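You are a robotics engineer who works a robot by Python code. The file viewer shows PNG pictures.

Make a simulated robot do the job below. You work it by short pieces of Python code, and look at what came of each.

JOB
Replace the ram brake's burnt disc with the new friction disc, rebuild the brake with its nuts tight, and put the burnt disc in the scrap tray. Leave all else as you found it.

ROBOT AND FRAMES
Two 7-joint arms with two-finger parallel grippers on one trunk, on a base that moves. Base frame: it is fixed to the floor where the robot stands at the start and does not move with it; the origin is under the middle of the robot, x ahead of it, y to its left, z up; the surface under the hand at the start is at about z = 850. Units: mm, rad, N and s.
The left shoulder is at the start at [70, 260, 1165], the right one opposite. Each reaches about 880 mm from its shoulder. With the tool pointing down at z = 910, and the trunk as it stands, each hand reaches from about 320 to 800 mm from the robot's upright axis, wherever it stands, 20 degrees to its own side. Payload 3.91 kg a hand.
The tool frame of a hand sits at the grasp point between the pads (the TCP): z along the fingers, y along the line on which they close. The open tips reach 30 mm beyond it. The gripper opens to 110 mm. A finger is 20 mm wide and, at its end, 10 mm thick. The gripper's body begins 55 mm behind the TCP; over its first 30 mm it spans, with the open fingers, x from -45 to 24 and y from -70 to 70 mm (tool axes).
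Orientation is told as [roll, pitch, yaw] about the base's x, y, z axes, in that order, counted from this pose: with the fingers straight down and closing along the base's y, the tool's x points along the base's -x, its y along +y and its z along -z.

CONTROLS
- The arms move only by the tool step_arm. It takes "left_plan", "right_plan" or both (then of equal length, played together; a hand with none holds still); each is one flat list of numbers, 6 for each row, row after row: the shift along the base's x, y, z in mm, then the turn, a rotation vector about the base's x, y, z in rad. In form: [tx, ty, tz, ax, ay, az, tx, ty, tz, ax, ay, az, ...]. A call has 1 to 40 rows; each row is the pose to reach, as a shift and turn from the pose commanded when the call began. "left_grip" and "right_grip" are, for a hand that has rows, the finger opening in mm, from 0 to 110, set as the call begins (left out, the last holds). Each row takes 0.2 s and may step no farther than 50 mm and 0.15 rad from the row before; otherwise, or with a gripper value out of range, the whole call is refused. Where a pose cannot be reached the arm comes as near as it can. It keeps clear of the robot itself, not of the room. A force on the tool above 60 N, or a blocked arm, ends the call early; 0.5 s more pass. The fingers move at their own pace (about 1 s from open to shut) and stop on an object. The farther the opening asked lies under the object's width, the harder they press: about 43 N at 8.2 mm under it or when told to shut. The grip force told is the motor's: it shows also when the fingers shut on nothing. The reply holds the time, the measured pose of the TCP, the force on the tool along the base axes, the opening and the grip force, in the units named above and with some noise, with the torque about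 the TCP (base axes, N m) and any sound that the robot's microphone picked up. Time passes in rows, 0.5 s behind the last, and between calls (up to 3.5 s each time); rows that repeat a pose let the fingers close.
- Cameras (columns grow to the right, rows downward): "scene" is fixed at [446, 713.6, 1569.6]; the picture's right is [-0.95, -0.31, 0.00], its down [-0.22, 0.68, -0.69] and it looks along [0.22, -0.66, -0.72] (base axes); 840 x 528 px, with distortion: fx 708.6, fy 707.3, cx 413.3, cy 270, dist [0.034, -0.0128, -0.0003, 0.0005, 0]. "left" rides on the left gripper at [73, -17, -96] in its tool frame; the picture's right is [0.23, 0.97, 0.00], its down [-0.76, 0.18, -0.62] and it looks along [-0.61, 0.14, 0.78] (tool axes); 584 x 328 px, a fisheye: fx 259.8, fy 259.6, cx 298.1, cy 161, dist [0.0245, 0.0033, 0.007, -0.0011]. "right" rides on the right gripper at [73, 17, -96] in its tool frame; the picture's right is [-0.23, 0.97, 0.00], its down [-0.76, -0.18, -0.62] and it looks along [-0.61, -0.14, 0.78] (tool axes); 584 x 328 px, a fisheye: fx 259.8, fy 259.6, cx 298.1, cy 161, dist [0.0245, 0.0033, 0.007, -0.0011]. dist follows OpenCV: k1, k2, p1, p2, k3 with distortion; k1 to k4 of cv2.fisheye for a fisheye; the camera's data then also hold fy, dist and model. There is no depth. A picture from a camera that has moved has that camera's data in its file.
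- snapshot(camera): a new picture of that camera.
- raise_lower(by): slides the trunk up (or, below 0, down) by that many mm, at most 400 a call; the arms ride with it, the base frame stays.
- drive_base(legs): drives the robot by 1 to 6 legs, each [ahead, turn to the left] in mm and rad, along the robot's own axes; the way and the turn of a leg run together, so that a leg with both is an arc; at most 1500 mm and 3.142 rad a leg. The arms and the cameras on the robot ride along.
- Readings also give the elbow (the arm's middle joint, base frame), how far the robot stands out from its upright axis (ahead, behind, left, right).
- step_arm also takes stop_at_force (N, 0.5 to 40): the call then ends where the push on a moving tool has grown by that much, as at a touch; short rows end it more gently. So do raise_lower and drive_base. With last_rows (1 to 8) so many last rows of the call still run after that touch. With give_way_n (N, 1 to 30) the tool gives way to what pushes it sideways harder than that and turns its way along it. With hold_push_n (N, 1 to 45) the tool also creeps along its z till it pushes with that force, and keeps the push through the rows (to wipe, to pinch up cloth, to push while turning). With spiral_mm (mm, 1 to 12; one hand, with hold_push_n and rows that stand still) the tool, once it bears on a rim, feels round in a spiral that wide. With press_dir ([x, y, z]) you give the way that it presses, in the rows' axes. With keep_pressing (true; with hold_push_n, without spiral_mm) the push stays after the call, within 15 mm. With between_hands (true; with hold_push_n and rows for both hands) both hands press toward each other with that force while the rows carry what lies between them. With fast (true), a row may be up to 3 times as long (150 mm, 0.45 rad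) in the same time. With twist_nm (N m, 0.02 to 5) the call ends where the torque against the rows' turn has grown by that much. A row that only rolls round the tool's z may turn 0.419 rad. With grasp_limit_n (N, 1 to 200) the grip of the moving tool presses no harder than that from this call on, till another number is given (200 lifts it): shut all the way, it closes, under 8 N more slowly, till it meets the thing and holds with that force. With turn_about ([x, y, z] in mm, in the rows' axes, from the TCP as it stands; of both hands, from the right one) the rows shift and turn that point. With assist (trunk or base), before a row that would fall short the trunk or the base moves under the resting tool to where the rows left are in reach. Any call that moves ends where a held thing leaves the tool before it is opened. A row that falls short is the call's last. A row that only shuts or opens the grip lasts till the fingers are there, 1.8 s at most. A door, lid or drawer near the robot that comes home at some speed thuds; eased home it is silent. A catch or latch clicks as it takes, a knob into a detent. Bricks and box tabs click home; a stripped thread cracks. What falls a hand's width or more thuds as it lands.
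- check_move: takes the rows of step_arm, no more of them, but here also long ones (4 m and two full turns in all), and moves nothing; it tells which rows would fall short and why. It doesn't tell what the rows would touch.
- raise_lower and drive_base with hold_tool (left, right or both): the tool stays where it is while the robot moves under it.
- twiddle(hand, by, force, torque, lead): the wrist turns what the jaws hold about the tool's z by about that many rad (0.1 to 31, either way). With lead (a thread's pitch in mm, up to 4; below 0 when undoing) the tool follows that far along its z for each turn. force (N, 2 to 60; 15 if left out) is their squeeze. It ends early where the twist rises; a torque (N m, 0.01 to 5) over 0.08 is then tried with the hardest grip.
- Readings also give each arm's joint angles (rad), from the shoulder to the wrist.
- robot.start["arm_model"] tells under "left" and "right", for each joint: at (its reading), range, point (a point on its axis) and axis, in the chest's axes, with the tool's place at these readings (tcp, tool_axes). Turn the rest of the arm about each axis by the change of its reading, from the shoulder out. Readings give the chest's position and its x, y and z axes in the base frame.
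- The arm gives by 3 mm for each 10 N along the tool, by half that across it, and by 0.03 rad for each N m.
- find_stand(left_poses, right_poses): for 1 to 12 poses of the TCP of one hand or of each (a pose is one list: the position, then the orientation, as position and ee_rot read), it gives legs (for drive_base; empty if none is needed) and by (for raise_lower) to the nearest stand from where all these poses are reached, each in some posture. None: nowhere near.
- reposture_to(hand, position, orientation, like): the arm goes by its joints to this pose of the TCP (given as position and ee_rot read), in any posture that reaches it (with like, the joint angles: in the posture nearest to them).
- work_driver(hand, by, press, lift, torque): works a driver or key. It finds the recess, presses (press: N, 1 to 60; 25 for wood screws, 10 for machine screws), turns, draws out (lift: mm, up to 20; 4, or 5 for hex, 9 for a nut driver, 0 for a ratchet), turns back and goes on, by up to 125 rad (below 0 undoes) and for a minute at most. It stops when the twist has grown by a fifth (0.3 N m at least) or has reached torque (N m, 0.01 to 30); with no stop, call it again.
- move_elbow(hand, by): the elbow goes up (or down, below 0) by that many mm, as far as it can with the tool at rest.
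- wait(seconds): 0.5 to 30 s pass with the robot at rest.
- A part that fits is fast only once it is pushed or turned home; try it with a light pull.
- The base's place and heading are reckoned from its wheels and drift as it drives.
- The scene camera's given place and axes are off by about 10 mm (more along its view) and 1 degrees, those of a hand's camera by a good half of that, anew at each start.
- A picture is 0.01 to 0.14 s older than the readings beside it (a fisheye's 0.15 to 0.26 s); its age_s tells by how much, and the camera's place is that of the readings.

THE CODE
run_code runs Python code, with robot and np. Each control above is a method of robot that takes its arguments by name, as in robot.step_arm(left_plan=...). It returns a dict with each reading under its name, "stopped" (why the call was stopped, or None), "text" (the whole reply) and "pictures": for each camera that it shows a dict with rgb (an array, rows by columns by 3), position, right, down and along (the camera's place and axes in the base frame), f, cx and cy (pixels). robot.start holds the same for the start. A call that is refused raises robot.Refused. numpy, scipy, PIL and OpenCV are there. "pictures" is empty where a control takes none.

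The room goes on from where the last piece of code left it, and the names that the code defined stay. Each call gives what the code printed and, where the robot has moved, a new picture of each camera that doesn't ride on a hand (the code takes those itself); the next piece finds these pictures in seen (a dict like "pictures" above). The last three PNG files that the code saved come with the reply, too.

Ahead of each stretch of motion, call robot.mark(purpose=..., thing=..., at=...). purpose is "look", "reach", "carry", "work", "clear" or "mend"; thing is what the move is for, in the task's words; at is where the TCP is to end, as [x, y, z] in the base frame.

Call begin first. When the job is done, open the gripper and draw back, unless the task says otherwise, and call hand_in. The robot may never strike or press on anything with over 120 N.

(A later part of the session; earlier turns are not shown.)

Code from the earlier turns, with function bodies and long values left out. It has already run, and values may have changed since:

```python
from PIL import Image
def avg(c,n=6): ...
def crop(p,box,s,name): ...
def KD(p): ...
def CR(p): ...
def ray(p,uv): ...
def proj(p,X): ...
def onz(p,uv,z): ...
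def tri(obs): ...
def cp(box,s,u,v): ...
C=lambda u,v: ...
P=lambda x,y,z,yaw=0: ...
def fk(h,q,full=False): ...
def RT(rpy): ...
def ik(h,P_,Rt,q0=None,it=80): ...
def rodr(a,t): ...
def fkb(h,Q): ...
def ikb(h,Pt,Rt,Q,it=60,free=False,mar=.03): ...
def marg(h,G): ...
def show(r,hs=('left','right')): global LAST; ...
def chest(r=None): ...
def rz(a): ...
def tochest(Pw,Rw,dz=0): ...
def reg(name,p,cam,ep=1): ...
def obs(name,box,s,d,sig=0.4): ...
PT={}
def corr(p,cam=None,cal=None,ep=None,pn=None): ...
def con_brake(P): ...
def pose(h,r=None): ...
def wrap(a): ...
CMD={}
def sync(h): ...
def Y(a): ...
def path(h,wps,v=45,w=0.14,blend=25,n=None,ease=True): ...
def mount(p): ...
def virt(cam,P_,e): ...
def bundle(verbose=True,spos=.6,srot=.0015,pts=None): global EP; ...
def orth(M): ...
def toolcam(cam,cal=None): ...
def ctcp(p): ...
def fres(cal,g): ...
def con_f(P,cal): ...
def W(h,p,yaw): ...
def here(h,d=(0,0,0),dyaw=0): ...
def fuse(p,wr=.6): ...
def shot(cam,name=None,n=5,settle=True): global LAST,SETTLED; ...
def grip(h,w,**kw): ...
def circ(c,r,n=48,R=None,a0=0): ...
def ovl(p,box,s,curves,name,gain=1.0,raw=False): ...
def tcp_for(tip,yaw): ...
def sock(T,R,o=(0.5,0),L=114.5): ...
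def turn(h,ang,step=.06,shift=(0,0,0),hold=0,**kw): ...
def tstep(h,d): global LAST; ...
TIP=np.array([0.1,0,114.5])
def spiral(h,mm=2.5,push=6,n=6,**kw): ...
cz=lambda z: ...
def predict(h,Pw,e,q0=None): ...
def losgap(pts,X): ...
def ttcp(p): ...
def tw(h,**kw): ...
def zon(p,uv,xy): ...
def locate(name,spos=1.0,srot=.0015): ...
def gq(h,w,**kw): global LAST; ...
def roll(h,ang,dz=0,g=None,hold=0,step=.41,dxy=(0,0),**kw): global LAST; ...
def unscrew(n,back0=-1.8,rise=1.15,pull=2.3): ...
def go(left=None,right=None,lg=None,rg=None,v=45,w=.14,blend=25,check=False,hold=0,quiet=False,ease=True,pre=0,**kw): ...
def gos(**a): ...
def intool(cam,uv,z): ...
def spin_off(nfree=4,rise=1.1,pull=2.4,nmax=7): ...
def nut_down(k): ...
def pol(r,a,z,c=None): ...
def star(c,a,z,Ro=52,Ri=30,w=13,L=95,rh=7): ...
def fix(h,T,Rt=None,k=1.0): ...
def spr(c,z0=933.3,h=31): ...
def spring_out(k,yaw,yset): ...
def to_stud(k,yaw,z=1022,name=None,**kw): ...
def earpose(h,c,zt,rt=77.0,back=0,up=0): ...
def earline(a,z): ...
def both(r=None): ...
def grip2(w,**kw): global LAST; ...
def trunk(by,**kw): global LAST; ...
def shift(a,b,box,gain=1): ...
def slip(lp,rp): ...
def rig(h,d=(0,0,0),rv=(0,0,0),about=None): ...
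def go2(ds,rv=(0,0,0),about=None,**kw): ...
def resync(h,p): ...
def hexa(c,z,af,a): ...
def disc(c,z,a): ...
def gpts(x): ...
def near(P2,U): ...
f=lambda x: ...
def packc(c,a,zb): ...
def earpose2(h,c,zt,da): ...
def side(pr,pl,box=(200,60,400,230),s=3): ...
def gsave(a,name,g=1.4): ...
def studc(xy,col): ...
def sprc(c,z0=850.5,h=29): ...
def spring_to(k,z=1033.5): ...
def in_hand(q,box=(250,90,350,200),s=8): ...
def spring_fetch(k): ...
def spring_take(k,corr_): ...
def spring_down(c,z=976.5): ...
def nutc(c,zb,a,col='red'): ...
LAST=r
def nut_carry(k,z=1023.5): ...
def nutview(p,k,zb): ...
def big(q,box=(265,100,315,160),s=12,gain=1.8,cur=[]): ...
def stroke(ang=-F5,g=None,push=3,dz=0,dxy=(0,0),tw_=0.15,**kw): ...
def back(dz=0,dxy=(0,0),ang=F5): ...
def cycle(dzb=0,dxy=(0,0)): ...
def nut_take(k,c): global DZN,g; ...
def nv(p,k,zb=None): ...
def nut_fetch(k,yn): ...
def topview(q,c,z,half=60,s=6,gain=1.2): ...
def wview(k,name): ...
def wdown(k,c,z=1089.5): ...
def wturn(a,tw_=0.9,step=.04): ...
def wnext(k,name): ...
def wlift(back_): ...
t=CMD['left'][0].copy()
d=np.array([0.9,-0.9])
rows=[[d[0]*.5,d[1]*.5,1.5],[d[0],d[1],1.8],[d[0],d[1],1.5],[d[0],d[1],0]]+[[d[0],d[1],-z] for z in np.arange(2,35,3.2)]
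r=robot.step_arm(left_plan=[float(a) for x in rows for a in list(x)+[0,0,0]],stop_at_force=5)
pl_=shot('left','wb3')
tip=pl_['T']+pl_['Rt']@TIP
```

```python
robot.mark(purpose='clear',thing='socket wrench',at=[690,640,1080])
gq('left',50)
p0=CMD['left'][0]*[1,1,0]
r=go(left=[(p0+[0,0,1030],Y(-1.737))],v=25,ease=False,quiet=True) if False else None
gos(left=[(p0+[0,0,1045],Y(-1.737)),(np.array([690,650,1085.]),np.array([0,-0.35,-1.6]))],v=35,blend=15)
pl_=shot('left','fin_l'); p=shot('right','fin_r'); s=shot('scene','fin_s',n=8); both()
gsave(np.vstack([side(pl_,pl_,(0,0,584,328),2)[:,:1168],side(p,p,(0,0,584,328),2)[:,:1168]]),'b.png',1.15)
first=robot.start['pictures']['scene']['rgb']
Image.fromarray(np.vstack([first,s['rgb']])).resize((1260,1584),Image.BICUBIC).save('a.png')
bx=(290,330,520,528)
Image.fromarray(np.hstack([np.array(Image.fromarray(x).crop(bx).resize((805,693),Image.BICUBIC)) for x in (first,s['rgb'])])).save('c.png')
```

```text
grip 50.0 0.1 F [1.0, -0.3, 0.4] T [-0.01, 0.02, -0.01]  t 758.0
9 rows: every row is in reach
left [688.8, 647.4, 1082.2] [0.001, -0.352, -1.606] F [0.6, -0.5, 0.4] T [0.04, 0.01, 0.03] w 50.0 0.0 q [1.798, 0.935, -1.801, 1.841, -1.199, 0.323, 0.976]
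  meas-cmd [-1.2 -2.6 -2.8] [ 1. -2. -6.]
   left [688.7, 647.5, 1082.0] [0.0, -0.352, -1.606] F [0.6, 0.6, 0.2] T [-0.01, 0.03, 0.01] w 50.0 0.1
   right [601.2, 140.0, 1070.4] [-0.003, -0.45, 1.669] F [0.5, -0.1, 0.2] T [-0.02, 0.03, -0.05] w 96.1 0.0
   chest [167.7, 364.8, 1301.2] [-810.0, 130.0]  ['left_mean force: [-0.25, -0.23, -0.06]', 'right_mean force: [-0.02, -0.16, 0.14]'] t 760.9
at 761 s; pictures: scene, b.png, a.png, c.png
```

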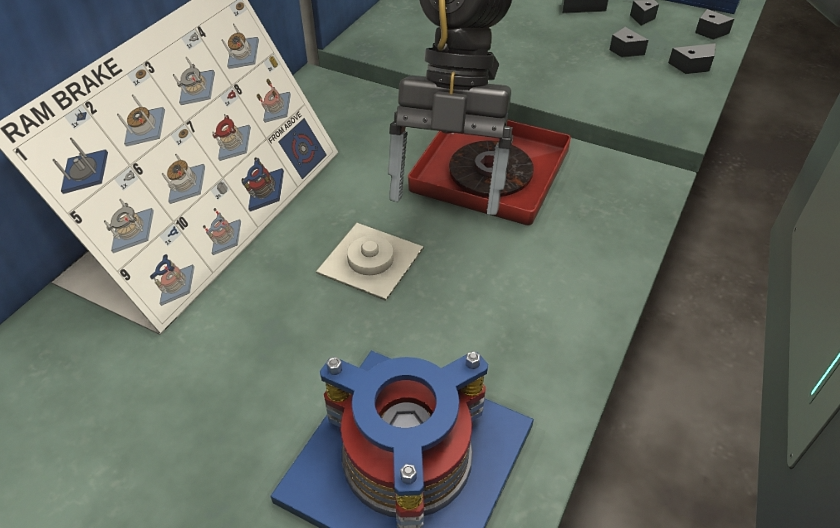

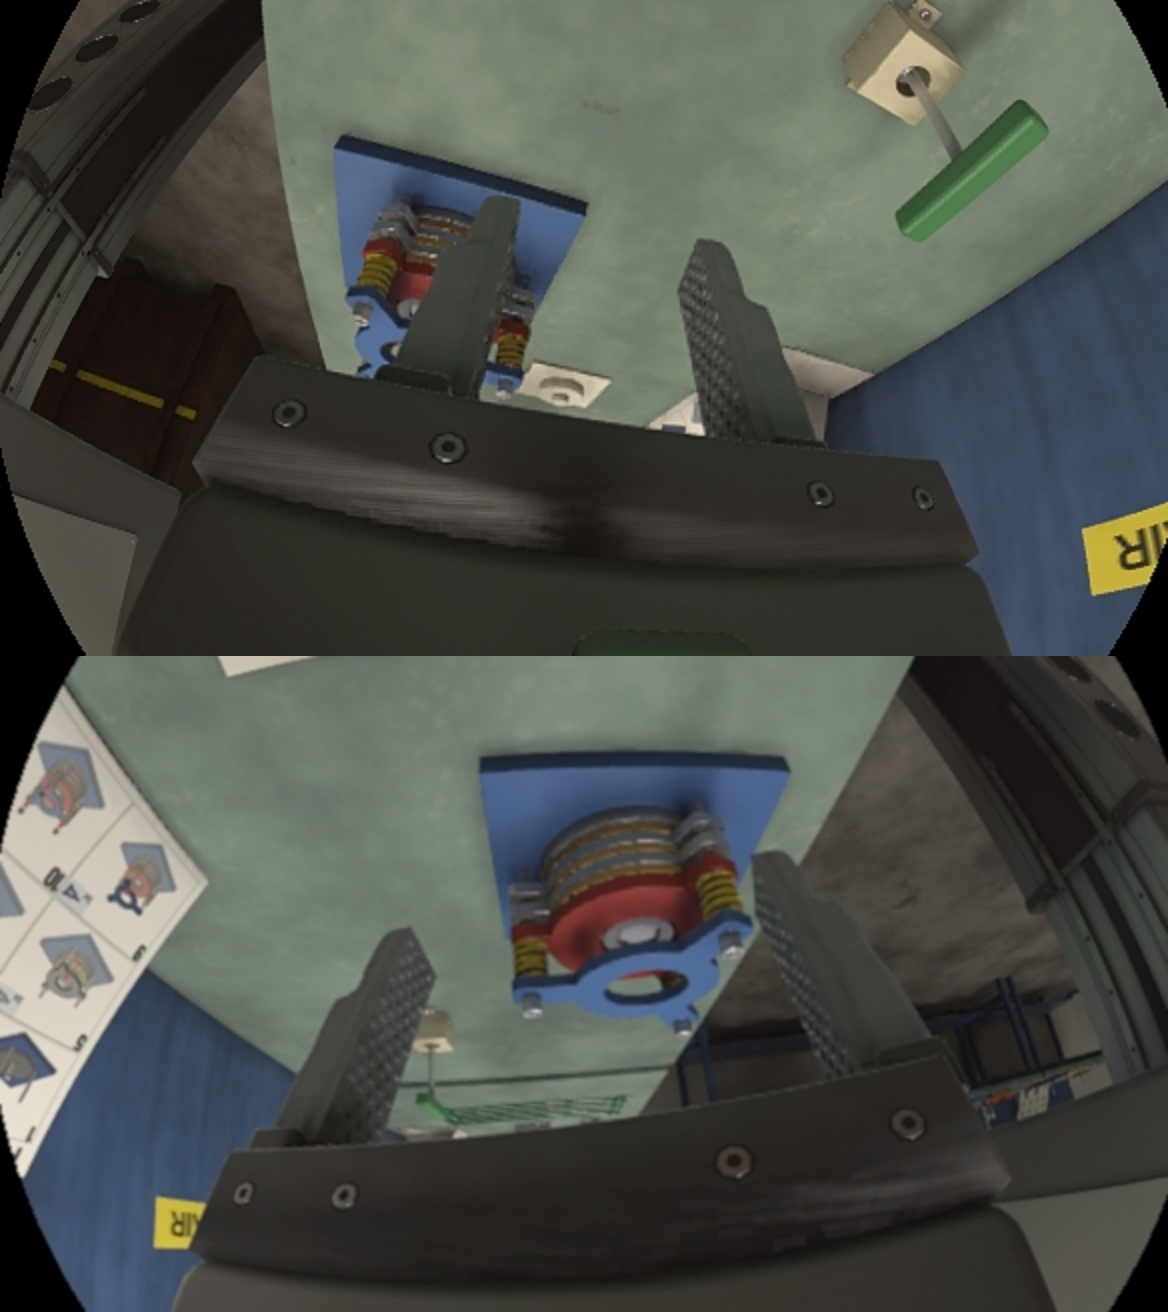

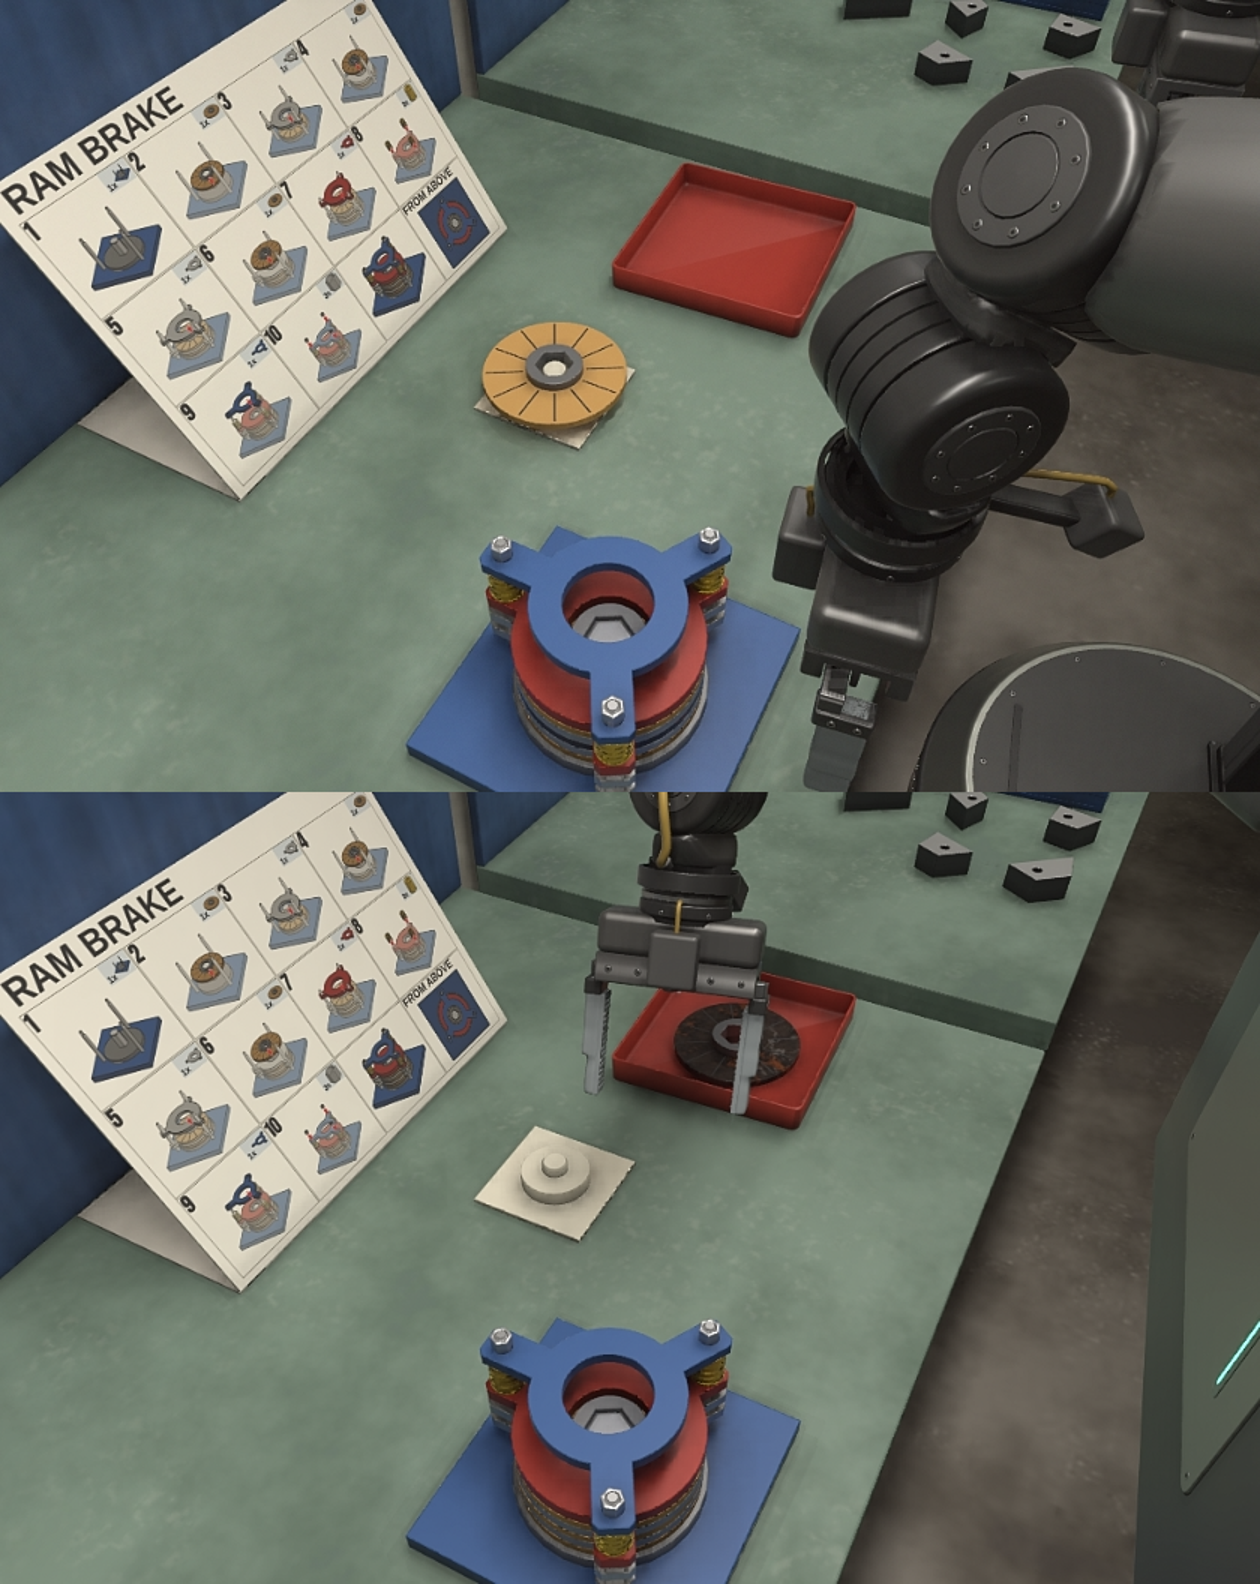

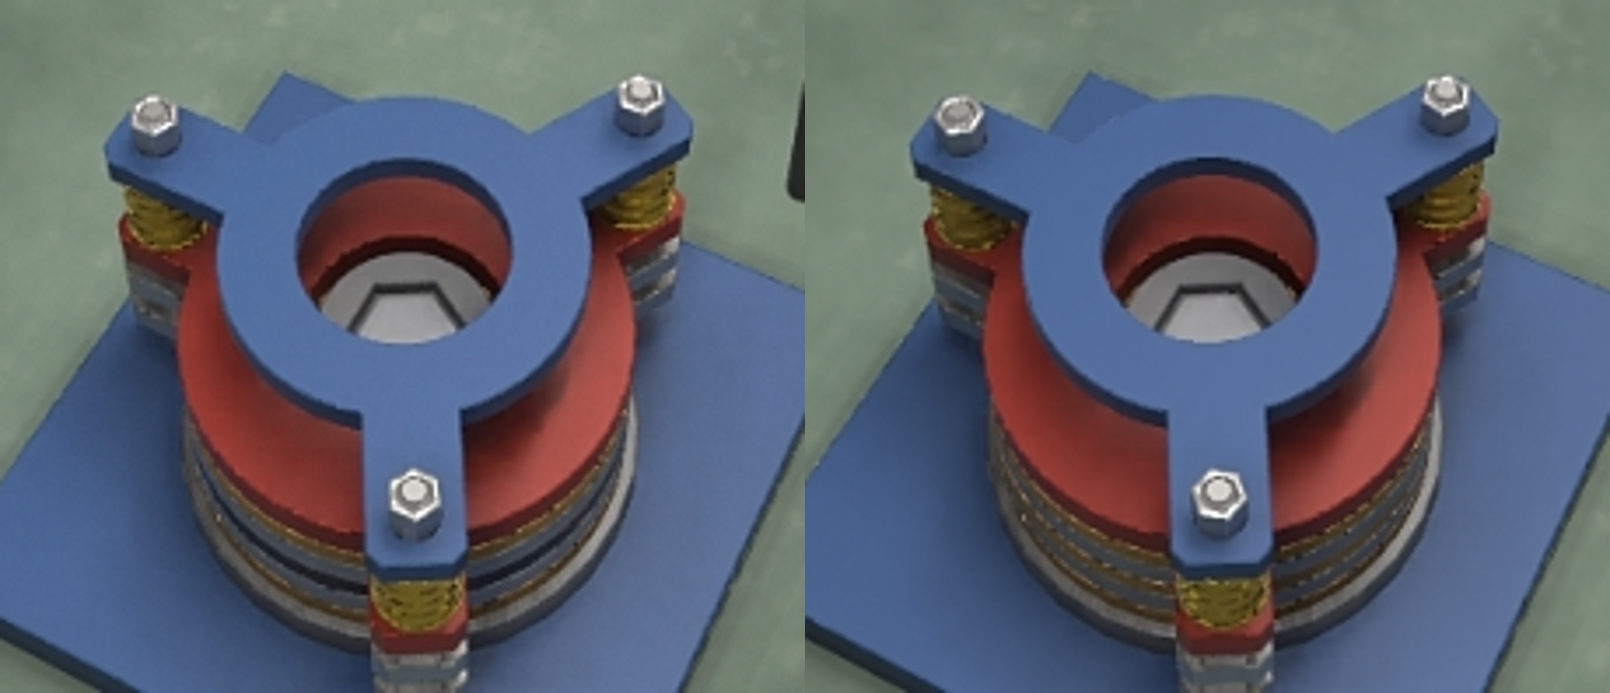

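Request:
hand_in()

```text
Handed in.
```

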